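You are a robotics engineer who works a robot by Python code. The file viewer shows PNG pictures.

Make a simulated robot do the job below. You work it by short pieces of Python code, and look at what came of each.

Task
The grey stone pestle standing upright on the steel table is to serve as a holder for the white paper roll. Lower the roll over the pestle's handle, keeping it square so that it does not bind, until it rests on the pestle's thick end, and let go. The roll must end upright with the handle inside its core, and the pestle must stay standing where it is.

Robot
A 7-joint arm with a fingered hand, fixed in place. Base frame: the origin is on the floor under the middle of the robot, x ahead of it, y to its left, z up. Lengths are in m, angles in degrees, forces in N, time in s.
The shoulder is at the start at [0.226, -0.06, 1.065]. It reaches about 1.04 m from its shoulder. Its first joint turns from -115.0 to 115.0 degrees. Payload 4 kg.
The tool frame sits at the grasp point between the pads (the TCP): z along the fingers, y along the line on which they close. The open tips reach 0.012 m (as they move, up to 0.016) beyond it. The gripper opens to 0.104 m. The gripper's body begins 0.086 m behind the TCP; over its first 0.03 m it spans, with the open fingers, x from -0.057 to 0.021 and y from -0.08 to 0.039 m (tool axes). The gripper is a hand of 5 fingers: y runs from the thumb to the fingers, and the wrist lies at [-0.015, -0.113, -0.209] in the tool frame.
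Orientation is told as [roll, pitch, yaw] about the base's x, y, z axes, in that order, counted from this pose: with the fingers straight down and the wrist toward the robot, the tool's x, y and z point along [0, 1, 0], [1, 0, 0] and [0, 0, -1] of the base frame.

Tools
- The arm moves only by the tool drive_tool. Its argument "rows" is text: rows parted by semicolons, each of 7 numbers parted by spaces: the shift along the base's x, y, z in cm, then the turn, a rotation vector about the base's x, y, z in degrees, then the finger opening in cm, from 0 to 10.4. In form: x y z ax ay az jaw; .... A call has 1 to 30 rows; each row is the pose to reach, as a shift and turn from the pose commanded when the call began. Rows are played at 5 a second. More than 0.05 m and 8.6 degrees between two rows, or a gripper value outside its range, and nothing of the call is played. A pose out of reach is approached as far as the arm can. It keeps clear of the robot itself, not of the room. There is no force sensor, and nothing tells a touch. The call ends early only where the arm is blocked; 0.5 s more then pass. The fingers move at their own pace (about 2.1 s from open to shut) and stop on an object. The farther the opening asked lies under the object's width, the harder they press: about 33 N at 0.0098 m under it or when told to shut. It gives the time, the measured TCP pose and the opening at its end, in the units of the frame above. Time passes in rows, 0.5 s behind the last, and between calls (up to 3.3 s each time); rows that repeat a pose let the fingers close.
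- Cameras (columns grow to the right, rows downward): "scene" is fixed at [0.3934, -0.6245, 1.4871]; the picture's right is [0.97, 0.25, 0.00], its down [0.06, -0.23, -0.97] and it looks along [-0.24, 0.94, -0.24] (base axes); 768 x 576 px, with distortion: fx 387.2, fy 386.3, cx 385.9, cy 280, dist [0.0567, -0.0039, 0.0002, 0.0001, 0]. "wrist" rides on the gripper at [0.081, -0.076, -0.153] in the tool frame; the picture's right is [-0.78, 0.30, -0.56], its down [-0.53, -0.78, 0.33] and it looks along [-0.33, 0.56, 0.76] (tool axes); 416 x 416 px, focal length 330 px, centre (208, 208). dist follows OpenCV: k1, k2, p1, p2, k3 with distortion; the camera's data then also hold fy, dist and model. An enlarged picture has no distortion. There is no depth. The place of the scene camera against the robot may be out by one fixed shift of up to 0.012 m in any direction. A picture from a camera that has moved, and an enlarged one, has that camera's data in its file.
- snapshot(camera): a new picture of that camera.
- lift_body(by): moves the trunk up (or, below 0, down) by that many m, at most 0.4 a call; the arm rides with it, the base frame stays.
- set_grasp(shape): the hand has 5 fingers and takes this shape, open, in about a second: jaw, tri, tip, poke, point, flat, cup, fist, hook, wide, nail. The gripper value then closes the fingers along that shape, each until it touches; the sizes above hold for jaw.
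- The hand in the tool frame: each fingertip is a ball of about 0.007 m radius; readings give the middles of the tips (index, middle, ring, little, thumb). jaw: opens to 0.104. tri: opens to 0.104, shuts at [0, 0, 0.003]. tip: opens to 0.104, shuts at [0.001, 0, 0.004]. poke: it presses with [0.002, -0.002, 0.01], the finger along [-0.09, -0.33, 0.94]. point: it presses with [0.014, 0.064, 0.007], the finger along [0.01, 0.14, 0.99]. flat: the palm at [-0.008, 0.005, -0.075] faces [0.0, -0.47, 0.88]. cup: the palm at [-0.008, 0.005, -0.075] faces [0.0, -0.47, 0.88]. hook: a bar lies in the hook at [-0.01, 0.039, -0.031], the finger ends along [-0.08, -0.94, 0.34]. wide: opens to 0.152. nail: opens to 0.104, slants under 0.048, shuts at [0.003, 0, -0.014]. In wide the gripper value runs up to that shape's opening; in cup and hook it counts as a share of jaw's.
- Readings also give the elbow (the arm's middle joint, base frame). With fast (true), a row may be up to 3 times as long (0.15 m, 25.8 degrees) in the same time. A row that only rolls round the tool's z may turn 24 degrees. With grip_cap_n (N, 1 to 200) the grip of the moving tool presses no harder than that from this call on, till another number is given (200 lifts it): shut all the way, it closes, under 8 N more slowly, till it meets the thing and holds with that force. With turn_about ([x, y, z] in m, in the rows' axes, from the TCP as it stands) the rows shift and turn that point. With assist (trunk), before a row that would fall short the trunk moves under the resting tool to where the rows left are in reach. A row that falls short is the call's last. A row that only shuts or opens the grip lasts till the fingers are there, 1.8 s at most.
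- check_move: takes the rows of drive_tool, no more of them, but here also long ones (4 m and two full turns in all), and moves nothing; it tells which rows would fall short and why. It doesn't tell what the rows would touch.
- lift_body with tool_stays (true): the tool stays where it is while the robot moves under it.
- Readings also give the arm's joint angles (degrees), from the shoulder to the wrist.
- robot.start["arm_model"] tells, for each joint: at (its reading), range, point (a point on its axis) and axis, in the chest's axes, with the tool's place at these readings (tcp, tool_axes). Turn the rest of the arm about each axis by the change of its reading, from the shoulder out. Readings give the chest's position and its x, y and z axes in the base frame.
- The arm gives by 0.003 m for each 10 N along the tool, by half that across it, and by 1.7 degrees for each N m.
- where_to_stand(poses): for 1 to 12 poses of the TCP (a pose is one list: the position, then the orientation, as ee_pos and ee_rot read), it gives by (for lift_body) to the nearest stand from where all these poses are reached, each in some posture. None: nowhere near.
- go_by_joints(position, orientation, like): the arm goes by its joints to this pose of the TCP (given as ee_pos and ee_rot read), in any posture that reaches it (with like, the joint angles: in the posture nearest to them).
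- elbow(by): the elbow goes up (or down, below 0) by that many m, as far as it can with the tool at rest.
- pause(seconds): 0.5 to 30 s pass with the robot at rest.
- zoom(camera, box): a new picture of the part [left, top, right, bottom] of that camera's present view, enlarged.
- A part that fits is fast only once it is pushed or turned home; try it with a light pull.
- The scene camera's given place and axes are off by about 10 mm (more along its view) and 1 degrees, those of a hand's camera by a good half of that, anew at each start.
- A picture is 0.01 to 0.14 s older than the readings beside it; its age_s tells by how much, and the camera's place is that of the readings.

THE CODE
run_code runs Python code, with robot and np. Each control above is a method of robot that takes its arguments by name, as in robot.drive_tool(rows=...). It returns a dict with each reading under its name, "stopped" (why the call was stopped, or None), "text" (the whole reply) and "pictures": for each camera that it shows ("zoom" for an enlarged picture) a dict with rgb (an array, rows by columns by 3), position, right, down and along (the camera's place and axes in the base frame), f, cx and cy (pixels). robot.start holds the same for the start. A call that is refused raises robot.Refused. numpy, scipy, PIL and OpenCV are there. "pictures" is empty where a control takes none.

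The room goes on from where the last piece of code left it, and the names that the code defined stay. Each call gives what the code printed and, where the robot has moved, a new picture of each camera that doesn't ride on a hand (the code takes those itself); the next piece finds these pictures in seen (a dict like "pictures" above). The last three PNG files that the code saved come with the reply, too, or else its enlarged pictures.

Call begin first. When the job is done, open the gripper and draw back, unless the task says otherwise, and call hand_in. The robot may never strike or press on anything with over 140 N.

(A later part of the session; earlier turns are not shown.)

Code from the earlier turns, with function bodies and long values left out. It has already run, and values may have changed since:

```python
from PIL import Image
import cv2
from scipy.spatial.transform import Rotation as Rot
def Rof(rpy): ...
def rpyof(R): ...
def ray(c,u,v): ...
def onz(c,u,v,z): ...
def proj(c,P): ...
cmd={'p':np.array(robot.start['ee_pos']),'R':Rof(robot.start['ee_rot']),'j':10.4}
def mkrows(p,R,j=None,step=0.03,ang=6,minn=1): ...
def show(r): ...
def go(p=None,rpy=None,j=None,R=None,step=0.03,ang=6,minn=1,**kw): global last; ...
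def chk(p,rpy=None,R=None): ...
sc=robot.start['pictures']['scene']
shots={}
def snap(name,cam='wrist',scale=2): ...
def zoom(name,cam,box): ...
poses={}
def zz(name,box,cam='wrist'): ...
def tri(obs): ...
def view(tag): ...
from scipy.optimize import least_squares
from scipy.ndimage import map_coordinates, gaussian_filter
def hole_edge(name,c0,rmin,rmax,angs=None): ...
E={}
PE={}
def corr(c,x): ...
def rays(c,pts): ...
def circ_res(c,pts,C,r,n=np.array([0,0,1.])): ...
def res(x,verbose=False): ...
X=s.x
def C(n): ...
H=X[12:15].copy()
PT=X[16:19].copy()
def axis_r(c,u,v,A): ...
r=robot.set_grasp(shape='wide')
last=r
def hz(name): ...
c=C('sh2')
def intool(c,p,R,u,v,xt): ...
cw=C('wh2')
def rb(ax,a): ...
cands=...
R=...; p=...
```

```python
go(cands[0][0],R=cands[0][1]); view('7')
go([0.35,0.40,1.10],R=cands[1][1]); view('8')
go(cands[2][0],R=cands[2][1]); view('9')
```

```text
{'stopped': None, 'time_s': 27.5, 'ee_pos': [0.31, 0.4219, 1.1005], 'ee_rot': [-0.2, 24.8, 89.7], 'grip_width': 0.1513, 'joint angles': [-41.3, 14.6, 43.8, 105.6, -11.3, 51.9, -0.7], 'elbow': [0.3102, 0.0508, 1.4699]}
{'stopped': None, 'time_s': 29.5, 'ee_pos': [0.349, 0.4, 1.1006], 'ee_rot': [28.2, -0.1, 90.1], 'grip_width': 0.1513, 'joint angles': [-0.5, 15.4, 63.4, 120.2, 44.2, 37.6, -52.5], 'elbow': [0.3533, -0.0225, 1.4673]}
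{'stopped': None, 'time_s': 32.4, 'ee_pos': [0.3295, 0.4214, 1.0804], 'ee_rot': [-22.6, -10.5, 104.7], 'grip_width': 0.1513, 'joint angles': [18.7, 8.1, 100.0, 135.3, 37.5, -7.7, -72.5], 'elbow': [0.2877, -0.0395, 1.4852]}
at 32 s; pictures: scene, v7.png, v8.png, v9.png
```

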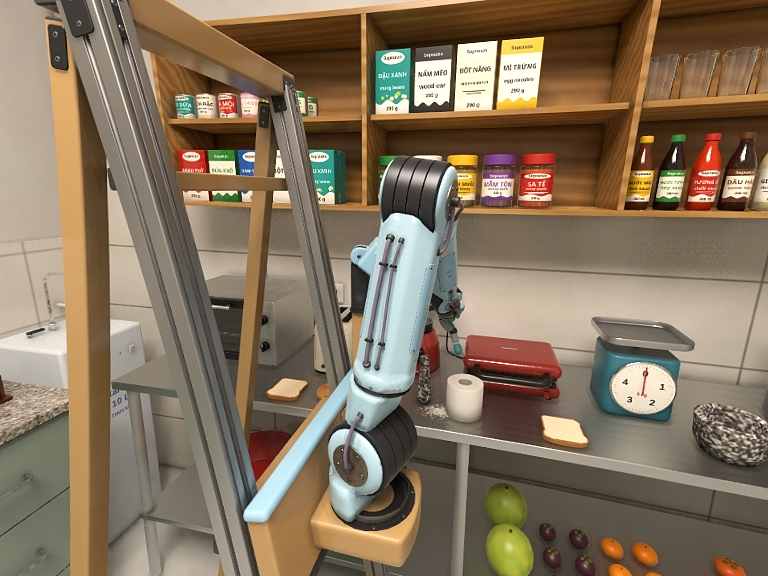

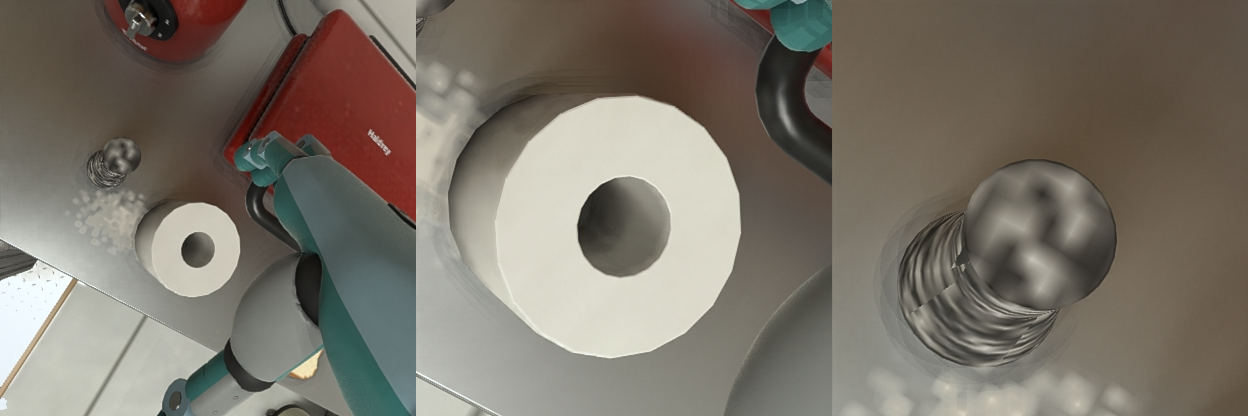

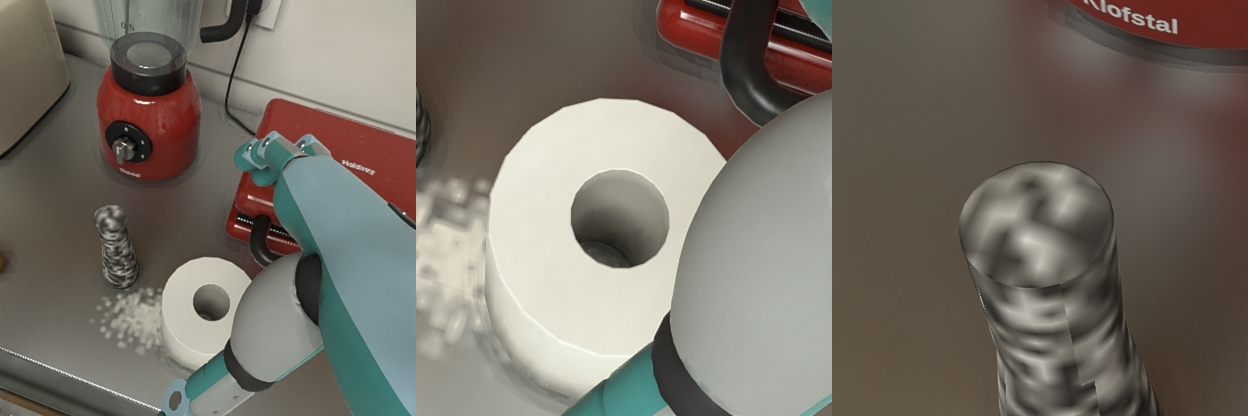

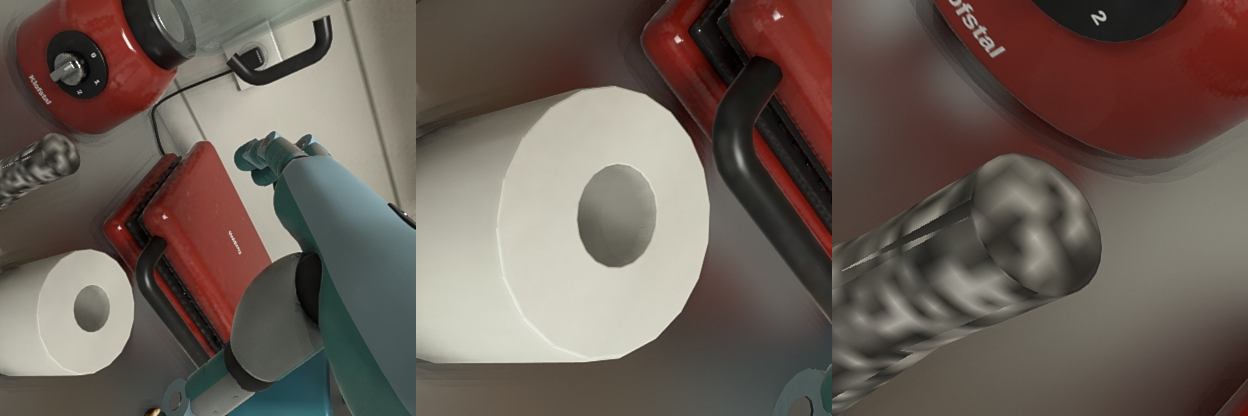

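```python
E['h7']=hole_edge('h7',(208,226),35,62);E['h8']=hole_edge('h8',(204,218),35,62);E['h9']=hole_edge('h9',(201,216),30,62)
PE['p7']=np.array([(1035,159),(1000,169),(972,198),(963,235),(973,275),(1003,302),(1042,311),(1080,299),(1108,270),(1116,232),(1104,194),(1073,167)])-[832,0]
PE['p8']=np.array([(1040,161),(1000,170),(970,194),(959,228),(970,260),(1000,281),(1035,287),(1075,278),(1103,254),(1113,220),(1103,187),(1075,166)])-[832,0]
PE['p9']=np.array([(1017,153),(988,163),(973,190),(975,230),(995,268),(1025,290),(1057,297),(1088,282),(1101,250),(1095,213),(1073,178),(1045,159)])-[832,0]
s=least_squares(res,X,x_scale=0.001,loss='soft_l1'); X=s.x; res(X,True)
sd=np.sqrt(np.diag(np.linalg.inv(s.jac.T@s.jac)))
print(X[:3],np.degrees(X[3:6]),X[6:9],np.degrees(X[9:12]));print(X[12:16],X[16:]);print(sd)
H=X[12:15].copy(); PT=X[16:19].copy()
go([0.36,0.44,1.08],[0,0,105])
for yaw in (90,105,120):
    print(yaw, robot.where_to_stand(poses=[[0.3635,0.444,0.92,0,0,yaw],[0.24,0.472,1.1,0,0,yaw],[0.24,0.472,0.97,0,0,yaw]])['text'])
```

```text
h h1 0.25 -0.02
h h2 0.41 -0.1
h h3 0.41 -0.02
h h4 0.49 0.02
h h5 0.45 0.17
h h6 0.78 0.01
h s1 0.26 -0.1
h h7 0.36 0.01
h h8 0.81 0.05
h h9 0.69 -0.05
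p p1 0.36 -0.05
p p2 0.26 -0.09
p p3 0.37 0.02
p p4 0.17 -0.08
p p6 0.75 -0.39
p s1 0.22 0.07
p p7 0.38 0.12
p p8 0.64 0.03
p p9 0.62 0.29
[ 0.0033 -0.0015 -0.0081] [ 0.8787 -0.0328 -0.3554] [-0.0004 -0.0019 -0.0086] [ 0.5571  0.218  -0.4554]
[0.3635 0.444  0.9401 0.0199] [0.2392 0.4727 0.9904 0.016 ]
[0.0007 0.0006 0.0005 0.0015 0.0016 0.0014 0.0083 0.0057 0.004  0.0045 0.0067 0.0034 0.0002 0.0002 0.0004 0.0001 0.0003 0.0003 0.0005 0.0001]
{'stopped': None, 'time_s': 33.9, 'ee_pos': [0.3596, 0.4396, 1.0805], 'ee_rot': [0.1, 0.2, 105.1], 'grip_width': 0.1513, 'joint angles': [-19.0, 13.7, 53.5, 116.8, 22.9, 26.3, -54.4], 'elbow': [0.3315, 0.0093, 1.4705]}
90 by: 0.0
105 by: 0.0
120 by: 0.0
at 34 s; pictures: scene
```

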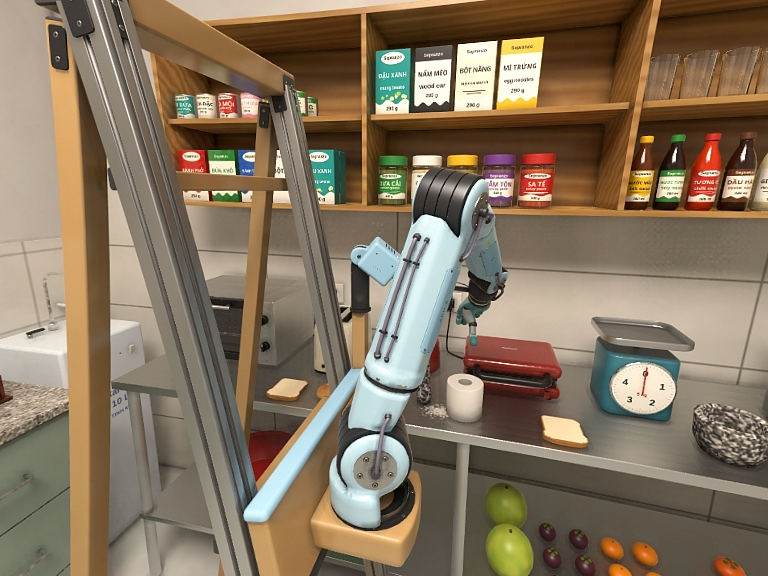

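```python
YAW=100
Rg=Rof([0,0,YAW])
G=H-Rg@np.array([-0.004,-0.0003,-0.014]); print(G)
r=robot.go_by_joints(position=[float(G[0]),float(G[1]),1.08],orientation=[0,0,YAW],like=[-72,10,-5,118,25,38,-45]); last=r; show(r)
cmd['p']=np.array([G[0],G[1],1.08]); cmd['R']=Rg
go([G[0],G[1],0.975],j=13.6,step=0.02)
print(last['fingertips'])
snap('wg0'); zz('sg0',[400,330,520,420],'scene')
```

```text
[0.3595 0.4436 0.9261]
{'stopped': None, 'time_s': 36.0, 'ee_pos': [0.3587, 0.4435, 1.08], 'ee_rot': [0.0, 0.1, 100.1], 'grip_width': 0.1513, 'joint angles': [-54.6, 8.5, 13.6, 117.7, 39.2, 27.5, -63.5], 'elbow': [0.2768, 0.033, 1.4781]}
{'stopped': None, 'time_s': 37.8, 'ee_pos': [0.3591, 0.4439, 0.9758], 'ee_rot': [0.0, 0.1, 100.1], 'grip_width': 0.1356, 'joint angles': [-44.4, 19.1, 26.3, 124.5, 59.2, 12.7, -88.5], 'elbow': [0.3367, 0.073, 1.4552]}
[[0.006, 0.0736, -0.0067], [-0.0113, 0.0749, -0.0066], [-0.0276, 0.0755, -0.0106], [-0.043, 0.0718, -0.0312], [-0.0008, -0.0742, -0.0067]]
at 38 s; pictures: scene, wg0.png, sg0.png
```

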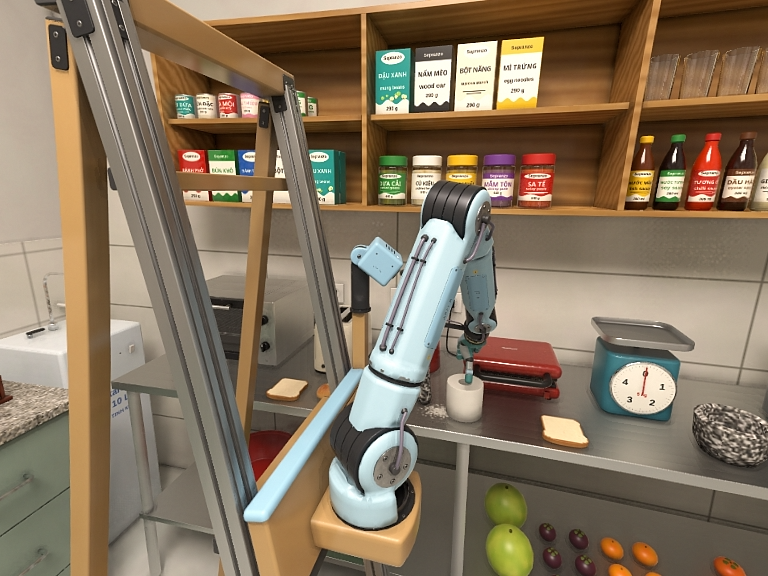

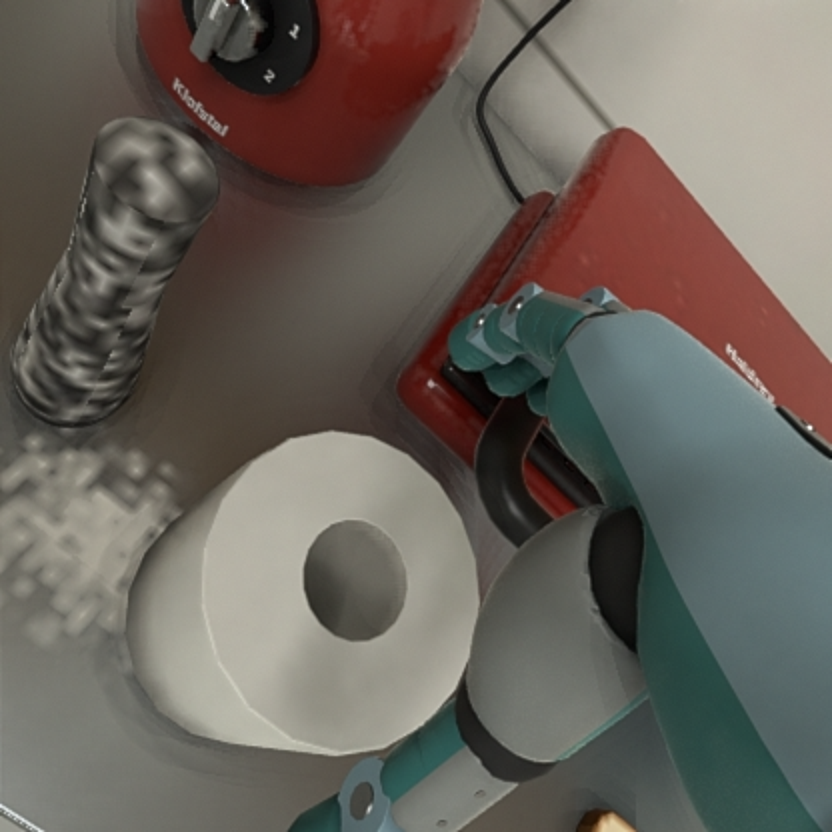

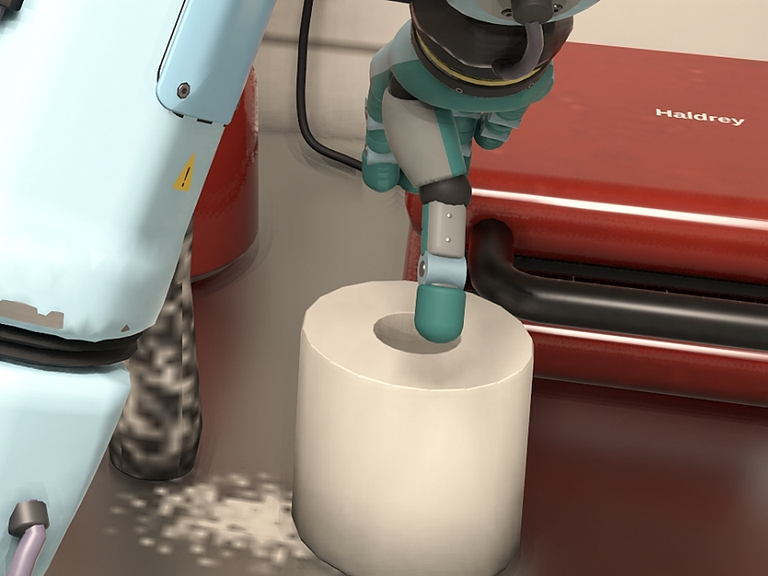

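```python
go(G,step=0.012)
go(j=12.0,minn=3,grip_cap_n=8)
print(last['fingertips'])
c=snap('wg1'); zz('sg1',[410,340,520,430],'scene')
print(2*proj(C('wg1'),[H,PT]))
```

```text
{'stopped': None, 'time_s': 39.4, 'ee_pos': [0.3596, 0.4436, 0.9255], 'ee_rot': [0.1, 0.1, 100.1], 'grip_width': 0.1357, 'joint angles': [-29.5, 30.5, 45.6, 126.3, 69.9, -0.9, -105.4], 'elbow': [0.4207, 0.0855, 1.4155]}
{'stopped': None, 'time_s': 41.1, 'ee_pos': [0.3597, 0.4436, 0.9256], 'ee_rot': [0.0, 0.1, 100.1], 'grip_width': 0.1197, 'joint angles': [-29.4, 30.6, 45.7, 126.3, 69.8, -1.0, -105.4], 'elbow': [0.4207, 0.0855, 1.4155]}
[[0.0059, 0.0668, -0.0013], [-0.011, 0.0666, 0.0], [-0.0267, 0.0669, -0.0049], [-0.0433, 0.0654, -0.0249], [0.0001, -0.0672, -0.003]]
[[442.5406 547.3918]
 [219.8864  15.768 ]]
at 41 s; pictures: scene, wg1.png, sg1.png
```

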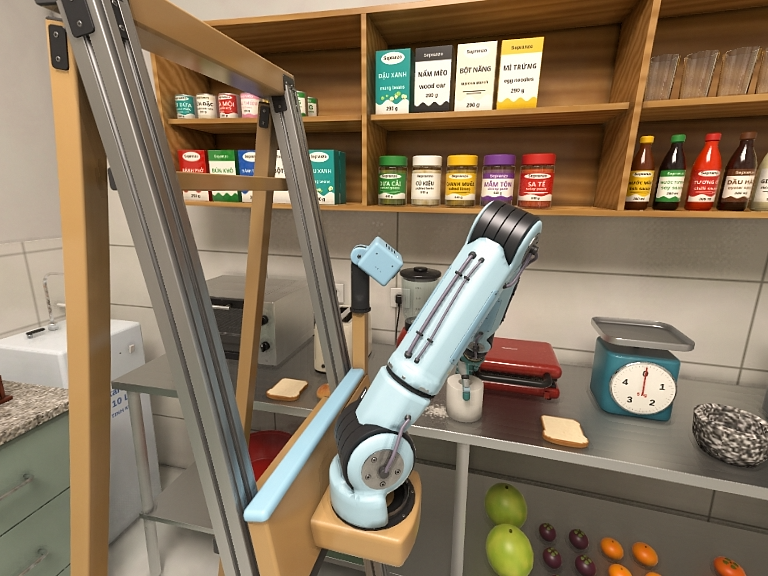

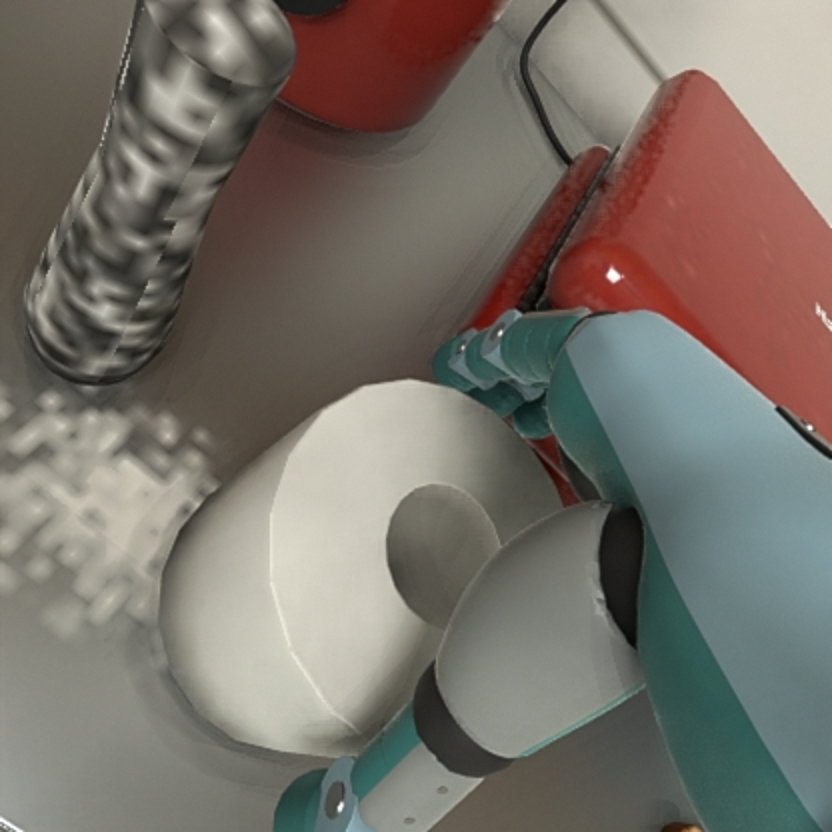

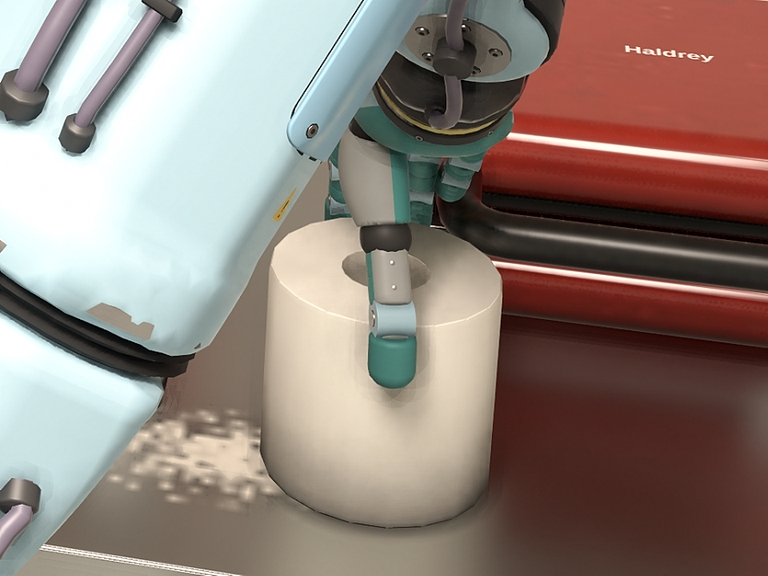

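```python
go(j=9.0,minn=8,grip_cap_n=7)
print(last['fingertips'])
c=snap('wg2'); zz('sg2',[410,340,520,430],'scene')
```

```text
{'stopped': None, 'time_s': 43.5, 'ee_pos': [0.3589, 0.4436, 0.9266], 'ee_rot': [0.0, 0.0, 100.1], 'grip_width': 0.1023, 'joint angles': [-29.5, 30.3, 45.4, 126.3, 69.8, -0.6, -105.4], 'elbow': [0.4178, 0.0825, 1.4185]}
[[0.0057, 0.0595, 0.0028], [-0.0112, 0.0537, 0.0039], [-0.0273, 0.0527, -0.0002], [-0.0431, 0.0525, -0.0163], [0.0004, -0.0598, -0.0002]]
at 44 s; pictures: scene, wg2.png, sg2.png
```

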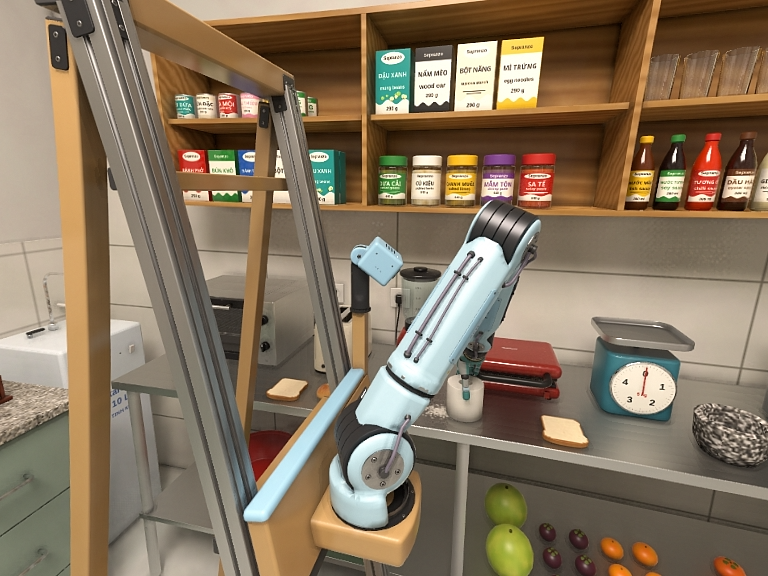

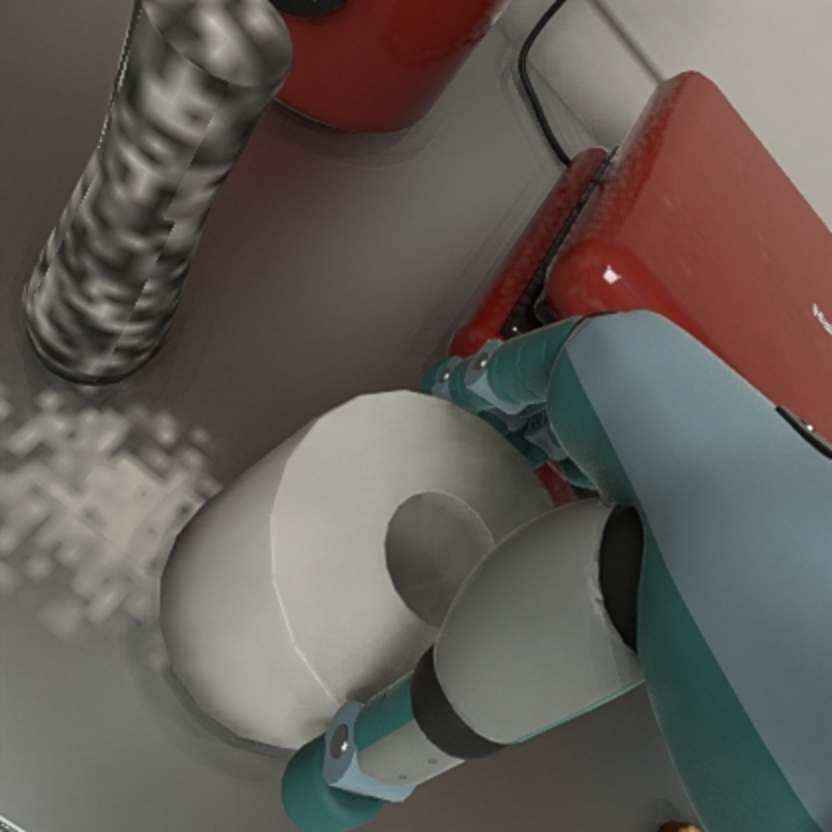

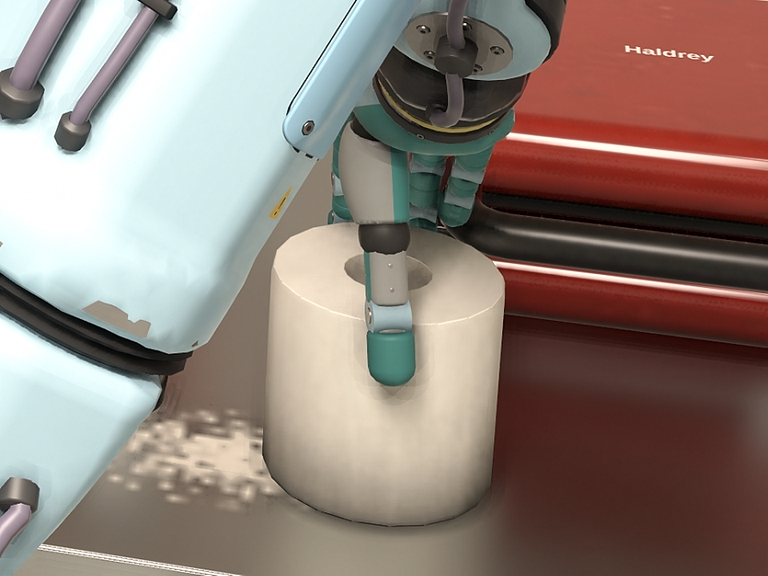

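```python
go(G+[0,0,0.012],step=0.004)
print(last['fingertips'])
c=zz('r1',[70,170,290,390]); zz('sg3',[420,350,510,430],'scene')
Image.fromarray(c['rgb']).resize((832,832),Image.BICUBIC).save('r1.png')
```

```text
{'stopped': None, 'time_s': 44.8, 'ee_pos': [0.361, 0.4439, 0.9384], 'ee_rot': [0.1, 0.1, 100.1], 'grip_width': 0.1023, 'joint angles': [-34.9, 26.3, 38.0, 125.9, 69.9, 4.5, -103.3], 'elbow': [0.3874, 0.0838, 1.43]}
[[0.0057, 0.0575, 0.002], [-0.0112, 0.0537, 0.0039], [-0.0273, 0.0527, -0.0002], [-0.0431, 0.0525, -0.0163], [0.0002, -0.0581, 0.0022]]
at 45 s; pictures: scene, sg3.png, r1.png
```

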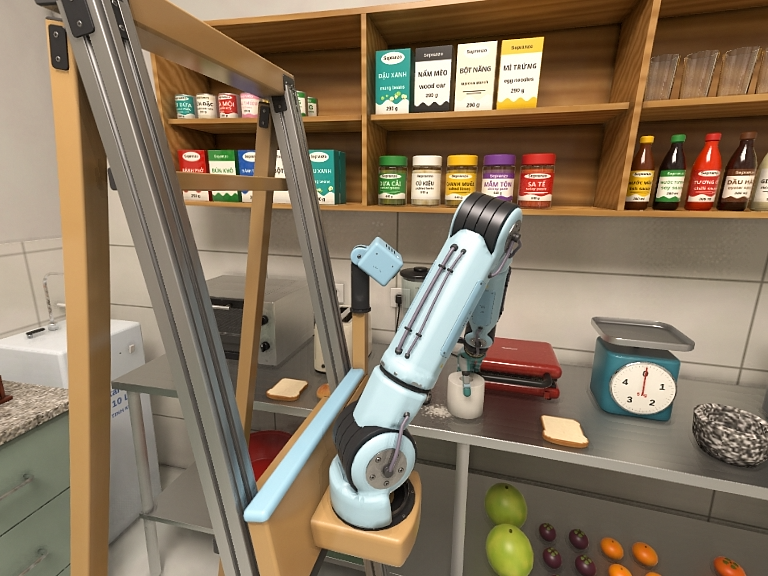

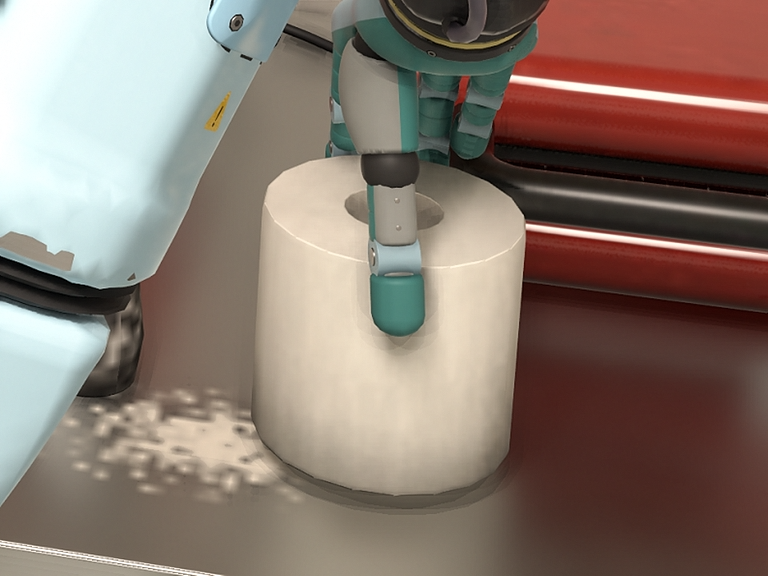

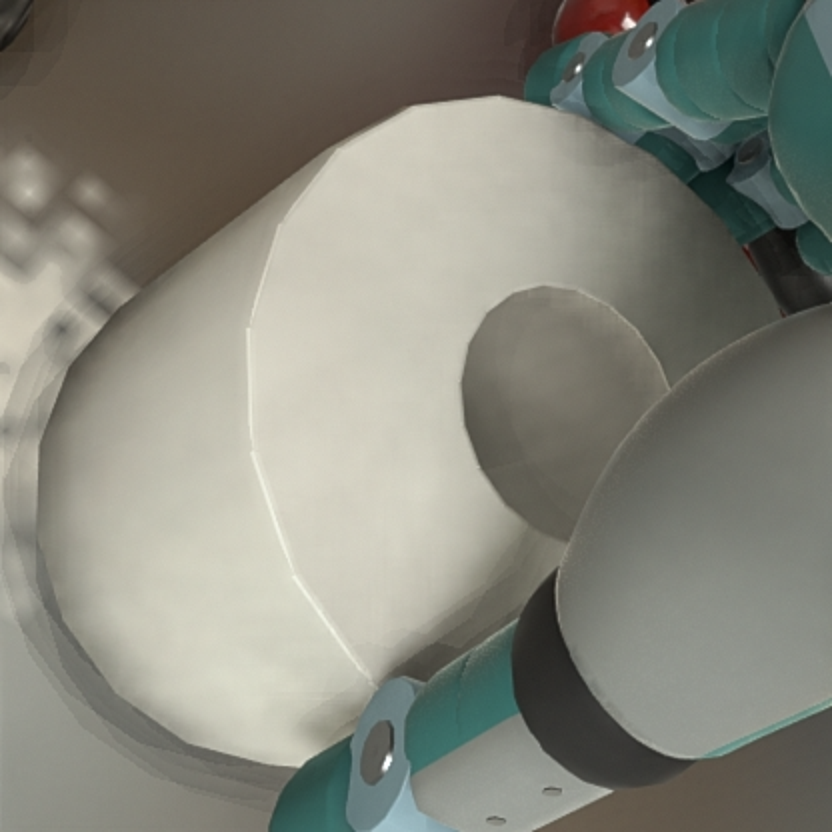

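```python
from matplotlib.path import Path as MPath
```

```text
Traceback (most recent call last):
  File "code19", line 2, in <module>
    from matplotlib.path import Path as MPath
ModuleNotFoundError: No module named 'matplotlib'
at 45 s; pictures: none, as the robot has not moved
```

```python
DIM=dict(ro=0.0525,ri=0.0201,h=0.099,N=20)
def rollpts(q,dim,cam):
    # q: top centre(3), tilt rx, ry, phase
    Rr=(Rot.from_rotvec([q[3],q[4],0])*Rot.from_rotvec([0,0,q[5]])).as_matrix(); N=dim['N']
    a=np.arange(N+1)*2*np.pi/N; U=np.c_[np.cos(a),np.sin(a),0*a]
    f=lambda r,z:(U*r+[0,0,z])@Rr.T+q[:3]
    return f(dim['ro'],0),f(dim['ri'],0),f(dim['ro'],-dim['h']),Rr
def segs(q,dim,cam):
    T,I,B,Rr=rollpts(q,dim,cam); N=dim['N']; out=[]
    front=[((T[i]+T[i+1])/2-q[:3])@(cam['position']-T[i])>0 for i in range(N)]
    for i in range(N):
        out.append((0,i,0,i+1,4)); out.append((1,i,1,i+1,2))
        if front[i]: out.append((2,i,2,i+1,4))
        if front[i]!=front[i-1]: out.append((0,i,2,i,14))
    return out
def samp(q,dim,cam,sg):
    A=rollpts(q,dim,cam)[:3]; P=[];Tn=[]
    for a,i,b,j,n in sg:
        t=(np.arange(n)+0.5)/n; P.append(A[a][i]+np.outer(t,A[b][j]-A[a][i])); Tn.append(np.tile(A[b][j]-A[a][i],(n,1)))
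    P=np.vstack(P);Tn=np.vstack(Tn); uv=proj(cam,P); t=proj(cam,P+Tn*0.01)-uv; t/=np.linalg.norm(t,axis=1)[:,None]
    return uv,np.c_[-t[:,1],t[:,0]]
def match(name,uv,nr,w,mask=None,thr=2.0):
    im=gaussian_filter(shots[name]['rgb'].astype(float),(0.8,0.8,0)); Hh,W=im.shape[:2]
    s=np.arange(-w,w+0.01,0.25); tg=np.c_[nr[:,1],-nr[:,0]]
    V=0
    for k in(-2,-1,0,1,2):
        p=uv[:,None,:]+s[None,:,None]*nr[:,None,:]+k*tg[:,None,:]-0.5
        V=V+np.stack([map_coordinates(im[...,ch],[p[...,1],p[...,0]],order=1,mode='nearest') for ch in range(3)],-1)/5
    g=np.linalg.norm(np.gradient(V,0.25,axis=1),axis=2)/1.73; k=g.argmax(1)
    ok=(g.max(1)>thr)&(k>0)&(k<len(s)-1)&(uv[:,0]>3)&(uv[:,0]<W-3)&(uv[:,1]>3)&(uv[:,1]<Hh-3)
    if mask is not None: ok&=~mask(uv)
    return uv+s[k][:,None]*nr,ok
HANDPOLY=np.array([(415,388),(440,350),(640,300),(832,430),(832,832),(270,832),(275,770),(322,725),(335,695),(365,692),(405,665),(428,635),(455,572),(530,515),(590,490),(560,470),(535,470),(480,425)],np.float32)/2
def handmask(name):
    c=shots[name]
    def m(uv):
        u=(uv[:,0]-c['cx'])/c['f']*330.5+208; v=(uv[:,1]-c['cy'])/c['f']*330.5+208
        return np.array([cv2.pointPolygonTest(HANDPOLY,(float(a),float(b)),False)>=0 for a,b in zip(u,v)])
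    return m
def fitroll(names,q,dim,ws=(10,6,4,3,2),freedim=False,draw=None,masks={}):
    q=np.array(q,float); dim=dict(dim)
    for w in ws:
        D=[]
        for n in names:
            cam=C(n); sg=segs(q,dim,cam); uv,nr=samp(q,dim,cam,sg)
            m,ok=match(n,uv,nr,w,masks.get(n,None if n[0]=='s' else handmask(n))); D.append((n,cam,sg,m,nr,ok))
        def un(x):
            d=dict(dim)
            if freedim: d['ro'],d['ri'],d['h']=x[6:9]
            return x[:6],d
        def rr(x):
            qq,d=un(x); return np.concatenate([((samp(qq,d,cam,sg)[0]-m)*nr).sum(1)[ok] for n,cam,sg,m,nr,ok in D])
        x=np.r_[q,[dim['ro'],dim['ri'],dim['h']] if freedim else []]
        s=least_squares(rr,x,loss='cauchy',f_scale=max(0.6,w/4),x_scale=np.r_[[1e-3]*3,[1e-2]*3,[1e-3]*(3 if freedim else 0)],max_nfev=15); q,dim=un(s.x)
    if draw:
        ims=[]
        for n,cam,sg,m,nr,ok in D:
            im=cv2.resize(shots[n]['rgb'],None,fx=2,fy=2,interpolation=cv2.INTER_CUBIC) if n[0]!='s' else shots[n]['rgb'].copy(); k=2 if n[0]!='s' else 1
            for p,o in zip(samp(q,dim,cam,sg)[0],ok): cv2.circle(im,tuple(int(v) for v in p*k),1,(255,0,0) if o else (0,0,255),-1)
            ims.append(np.pad(im,((0,832-im.shape[0]),(0,0),(0,0))))
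        Image.fromarray(np.hstack(ims[:2])).save(draw)
    return q,dim,np.median(np.abs(s.fun)),len(s.fun)
for N in (16,18,20,24):
    best=[]
    for ph in (0,0.33,0.66):
        d=dict(DIM,N=N); q,d,e,n=fitroll(['h1'],np.r_[H,0,0,ph*2*np.pi/N],d,ws=(5,3,2),freedim=False); best.append((round(e,3),q))
    print(N,min(best,key=lambda t:t[0]))
```

```text
16 (np.float64(0.346), array([ 0.3632,  0.4439,  0.9405,  0.0017, -0.0016,  0.2317]))
18 (np.float64(0.326), array([ 0.3633,  0.4442,  0.9399, -0.0023, -0.0015,  0.1937]))
20 (np.float64(0.224), array([ 0.3634,  0.4445,  0.9392,  0.0018, -0.0014,  0.1621]))
24 (np.float64(0.278), array([ 0.3635,  0.445 ,  0.9383, -0.0004, -0.0004, -0.0185]))
at 45 s; pictures: none, as the robot has not moved
```

```python
nomask=lambda uv:np.zeros(len(uv),bool)
q0=np.r_[H,0,0,0.162]
for ns in(['h1','s1'],['h6'],['h7'],['h9'],['h1','h6','h7','h9','s1']):
    q,d,e,n=fitroll(ns,q0,DIM,ws=(5,3,2),freedim=len(ns)>1,masks={k:nomask for k in ns},draw='fit0.png' if len(ns)==2 else None); print(ns,q[:3],np.degrees(q[3:]),d,e,n)
DIM=d
for ns in(['wg0'],['wg1'],['wg2']):
    q,d,e,n=fitroll(ns,q0,DIM); print(ns,q[:3],np.degrees(q[3:]),e,n)
q1=q+[0.001,0,0.01,0,0,0]
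for ns in(['r1'],['sg3'],['r1','sg3']):
    q,d,e,n=fitroll(ns,q1,DIM,ws=(14,10,6,4,3,2),draw='fit.png'); print(ns,q[:3],np.degrees(q[3:]),e,n)
```

```text
['h1', 's1'] [0.3634 0.444  0.9401] [0.1049 0.071  9.3329] {'ro': np.float64(0.0524997547551047), 'ri': np.float64(0.019989519874036438), 'h': np.float64(0.09862444350404224), 'N': 20} 0.3971502504677851 348
['h6'] [0.3627 0.4442 0.9394] [ 0.1541  0.167  10.1363] {'ro': 0.0525, 'ri': 0.0201, 'h': 0.099, 'N': 20} 0.22670662928654592 168
['h7'] [0.364  0.4439 0.94  ] [0.2231 0.3054 9.0715] {'ro': 0.0525, 'ri': 0.0201, 'h': 0.099, 'N': 20} 0.2321875563277588 172
['h9'] [0.3638 0.4443 0.9408] [-0.0453  0.2064 10.3799] {'ro': 0.0525, 'ri': 0.0201, 'h': 0.099, 'N': 20} 0.2703552886664925 146
['h1', 'h6', 'h7', 'h9', 's1'] [0.3636 0.4439 0.9403] [0.1729 0.2142 9.1367] {'ro': np.float64(0.052538321824059896), 'ri': np.float64(0.02003195645563714), 'h': np.float64(0.09873688242239442), 'N': 20} 0.5760530237931014 740
['wg0'] [0.3633 0.4435 0.9402] [0.1985 0.1136 8.9351] 0.1930871892148846 139
['wg1'] [0.3651 0.4425 0.9416] [0.3595 0.2423 9.2763] 0.21142002032734364 93
['wg2'] [0.3656 0.446  0.9361] [-0.1086  0.9892  7.8735] 0.4422257945183473 86
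['r1'] [0.3683 0.4454 0.9474] [0.0803 1.0078 8.5392] 0.5708298354928341 64
['sg3'] [0.366  0.4568 0.9443] [-1.8542 -0.004  12.3345] 0.5772790513510894 147
['r1', 'sg3'] [0.3662 0.4454 0.9499] [-2.1374 -0.2118 10.5087] 0.5235036339049908 188
at 45 s; pictures: fit0.png, fit.png
```

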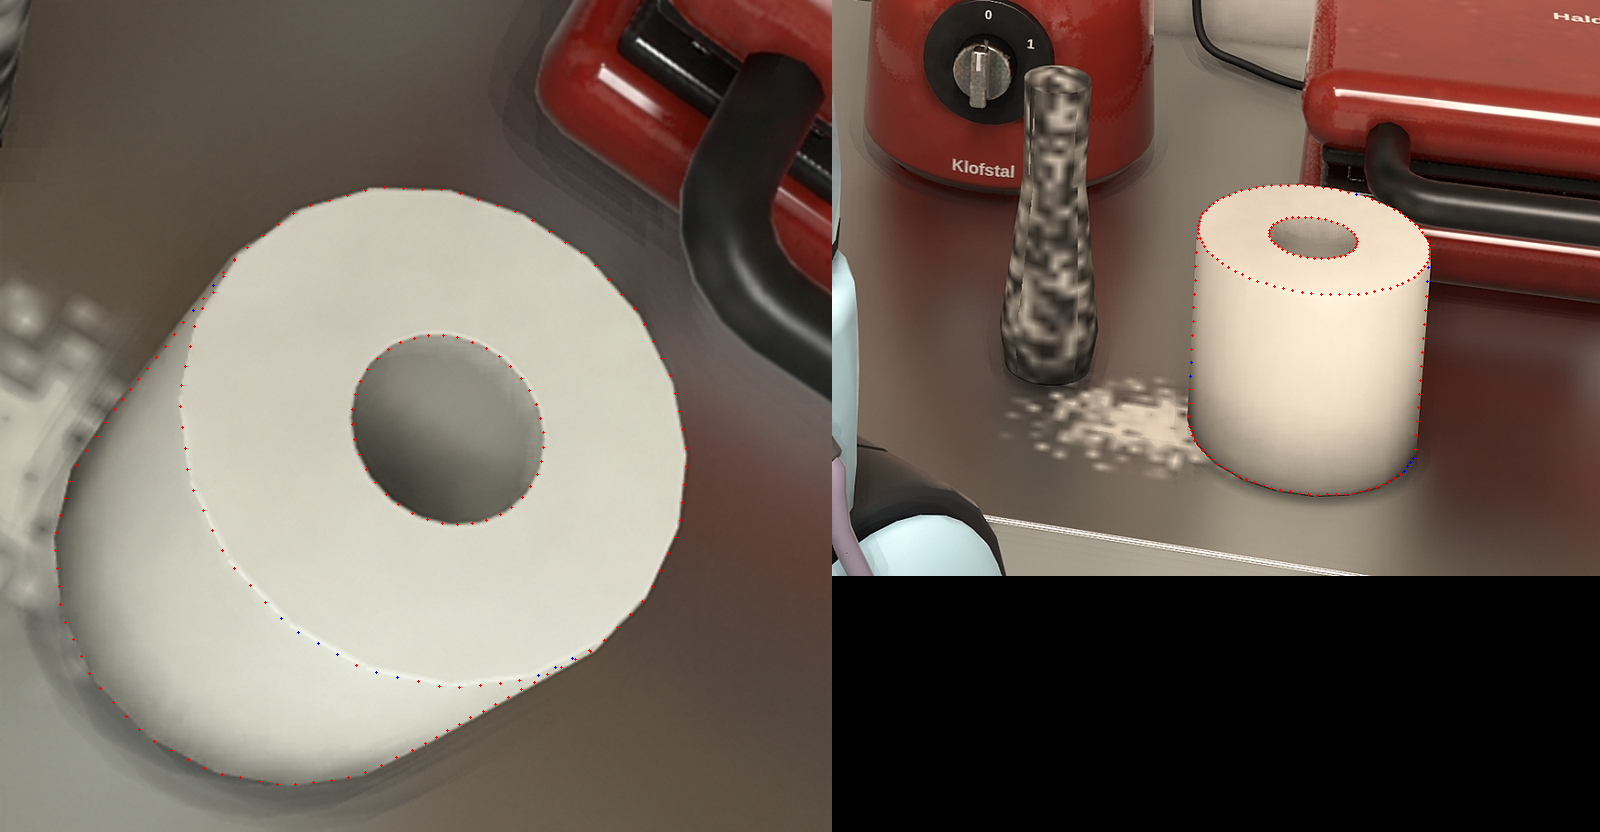

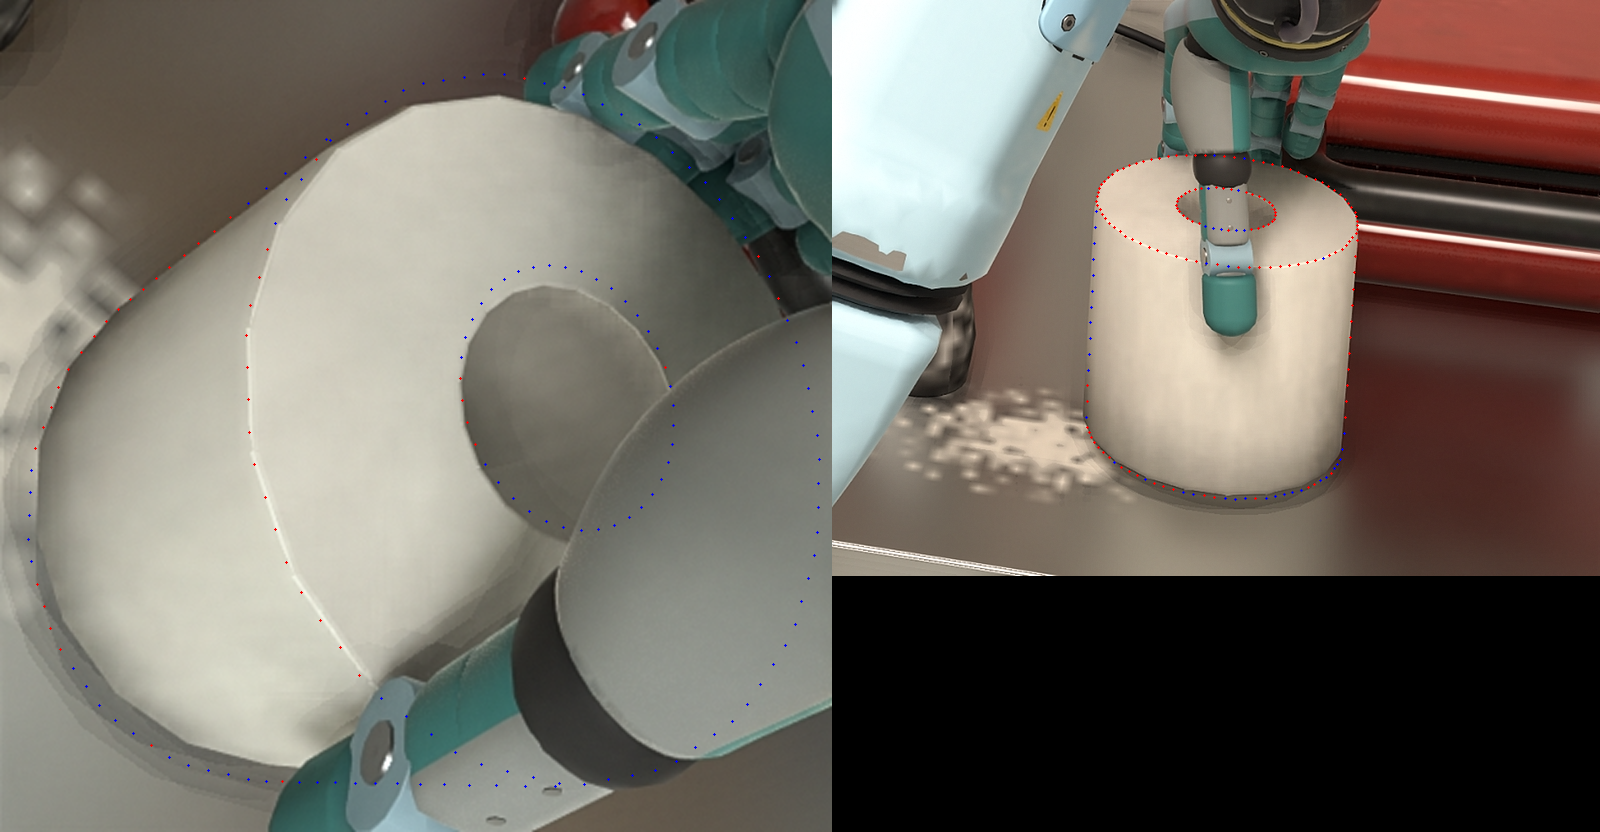

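```python
def rollpts(q,dim,cam):
    Rt=Rot.from_rotvec([q[3],q[4],0]).as_matrix(); N=dim['N']
    a=np.arange(N+1)*2*np.pi/N+q[5]; U=np.c_[np.cos(a),np.sin(a),0*a]
    def f(r,z,s1,s2):
        g=np.radians(dim.get('g',100)); e=np.array([np.cos(g),np.sin(g),0]); e2=np.array([-e[1],e[0],0]); P=U*r
        P=P+np.outer(P@e,e)*s1+np.outer(P@e2,e2)*s2
        return (P+[0,0,z])@Rt.T+q[:3]
    g=dim.get
    return f(dim['ro'],0,g('s1',0),g('s2',0)),f(dim['ri'],0,g('s1',0)+g('i1',0),g('s2',0)+g('i2',0)),f(dim['ro'],-dim['h'],g('s1',0)+g('b1',0),g('s2',0)),Rt
def fitroll(names,q,dim,ws=(10,6,4,3,2),free=(),draw=None,masks={},thr=1.5):
    q=np.array(q,float); dim=dict(dim)
    for w in ws:
        D=[]
        for n in names:
            cam=C(n); sg=segs(q,dim,cam); uv,nr=samp(q,dim,cam,sg)
            m,ok=match(n,uv,nr,w,masks.get(n,None if n[0]=='s' else handmask(n)),thr); D.append((n,cam,sg,m,nr,ok))
        def un(x):
            d=dict(dim); d.update({k:float(v) for k,v in zip(free,x[6:])}); return x[:6],d
        def rr(x):
            qq,d=un(x); return np.concatenate([((samp(qq,d,cam,sg)[0]-m)*nr).sum(1)[ok] for n,cam,sg,m,nr,ok in D])
        x=np.r_[q,[dim.get(k,0) for k in free]]
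        s=least_squares(rr,x,loss='cauchy',f_scale=max(0.6,w/4),x_scale=np.r_[[1e-3]*3,[1e-2]*3,[1 if k=='g' else 1e-2 for k in free]],max_nfev=15); q,dim=un(s.x)
    if draw:
        ims=[]
        for n,cam,sg,m,nr,ok in D:
            k=2 if n[0]!='s' else 1; im=cv2.resize(shots[n]['rgb'],None,fx=k,fy=k,interpolation=cv2.INTER_CUBIC)
            for p,o in zip(samp(q,dim,cam,sg)[0],ok): cv2.circle(im,tuple(int(v) for v in p*k),1,(255,0,0) if o else (0,0,255),-1)
            ims.append(np.pad(im,((0,832-im.shape[0]),(0,0),(0,0))))
        Image.fromarray(np.hstack(ims[:2])).save(draw)
    print(names,q[:3],np.degrees(q[3:]).round(2),{k:round(dim[k],4) for k in free},round(np.median(np.abs(s.fun)),2),len(s.fun))
    return q,dim
D2=dict(DIM,s1=-0.05,s2=0.0,g=100)
q1=np.r_[0.366,0.444,0.9505,0,0,0.16]
q,d=fitroll(['r1'],q1,D2,free=('s1','s2'))
q,d=fitroll(['sg3'],q1,D2,free=('s1',))
q,d=fitroll(['r1','sg3'],q1,D2,free=('s1','s2'))
q,d=fitroll(['r1','sg3'],q,d,free=('s1','s2','i1','i2','b1','g'),draw='fit.png')
q,d=fitroll(['wg1','sg1'],q0,dict(D2,s1=0),free=('s1','s2'))
q,d=fitroll(['wg2','sg2'],q0,D2,free=('s1','s2'))
```

```text
['r1'] [0.3708 0.4466 0.9442] [-0.59  0.76  9.92] {'s1': -0.0211, 's2': 0.0542} 0.23 99
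['sg3'] [0.3664 0.4399 0.9525] [-0.11  0.41 11.43] {'s1': -0.0764} 0.48 170
['r1', 'sg3'] [0.3669 0.4422 0.9515] [-0.23  0.48 10.65] {'s1': -0.0701, 's2': -0.0051} 0.57 241
['r1', 'sg3'] [0.3667 0.442  0.9516] [0.29 0.32 9.83] {'s1': -0.0889, 's2': -0.0027, 'i1': 0.0128, 'i2': -0.018, 'b1': 0.0321, 'g': 95.9042} 0.45 247
['wg1', 'sg1'] [0.3643 0.4425 0.9413] [0.06 0.2  9.63] {'s1': -0.0089, 's2': -0.0137} 0.59 220
['wg2', 'sg2'] [0.3647 0.4433 0.94  ] [-0.34  0.2   9.86] {'s1': -0.0559, 's2': 0.007} 0.3 265
at 45 s; pictures: fit.png
```

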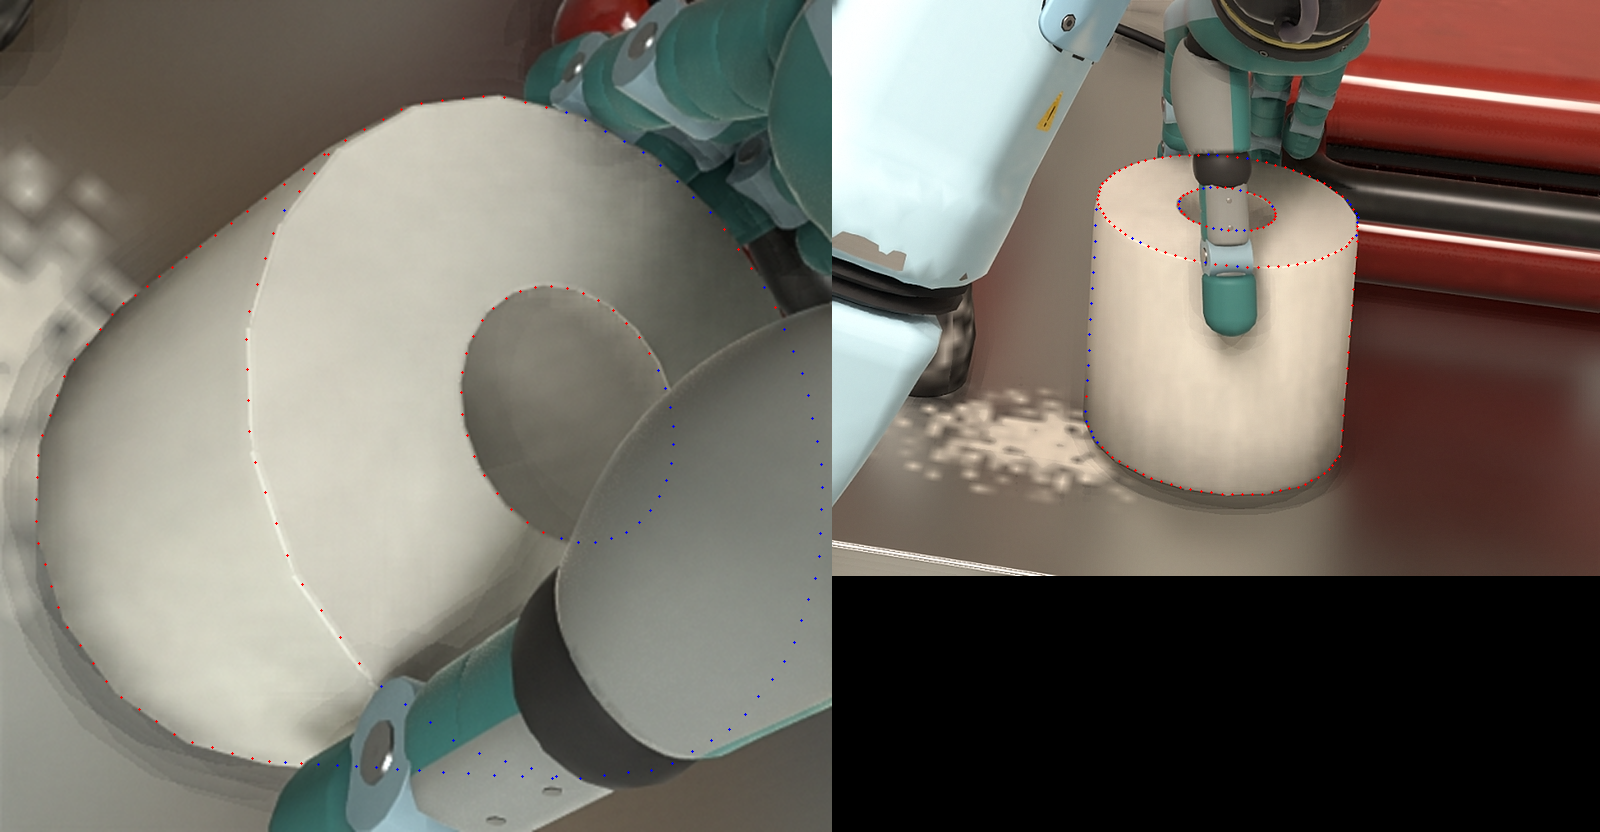

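```python
go(G+[0,0,0.004],step=0.004)
go(minn=6,grip_cap_n=4)
print(last['fingertips'])
c=zz('r2',[70,170,290,390]); zz('sg4',[420,350,510,430],'scene')
q,d=fitroll(['r2','sg4'],q1-[0,0,0.008,0,0,0],D2,free=('s1','s2'),draw='fit.png')
import os
for f in('r2.png','sg4.png'): os.remove(f)
```

```text
{'stopped': None, 'time_s': 45.7, 'ee_pos': [0.3596, 0.4442, 0.9308], 'ee_rot': [0.0, 0.1, 100.0], 'grip_width': 0.1031, 'joint angles': [-32.0, 28.4, 41.9, 126.1, 70.5, 1.7, -105.0], 'elbow': [0.4049, 0.083, 1.4218]}
{'stopped': None, 'time_s': 47.0, 'ee_pos': [0.3594, 0.4444, 0.9309], 'ee_rot': [0.0, 0.1, 100.1], 'grip_width': 0.0947, 'joint angles': [-32.0, 28.5, 42.1, 126.1, 70.5, 1.7, -105.0], 'elbow': [0.4077, 0.0846, 1.4222]}
[[0.0057, 0.0575, 0.002], [-0.011, 0.053, 0.0039], [-0.0273, 0.0527, -0.0002], [-0.0431, 0.0525, -0.0163], [-0.0005, -0.0595, 0.0012]]
['r2', 'sg4'] [0.3664 0.4411 0.9439] [-2.03  2.66 10.17] {'s1': -0.0699, 's2': -0.0053} 0.5 238
at 47 s; pictures: scene, fit.png
```

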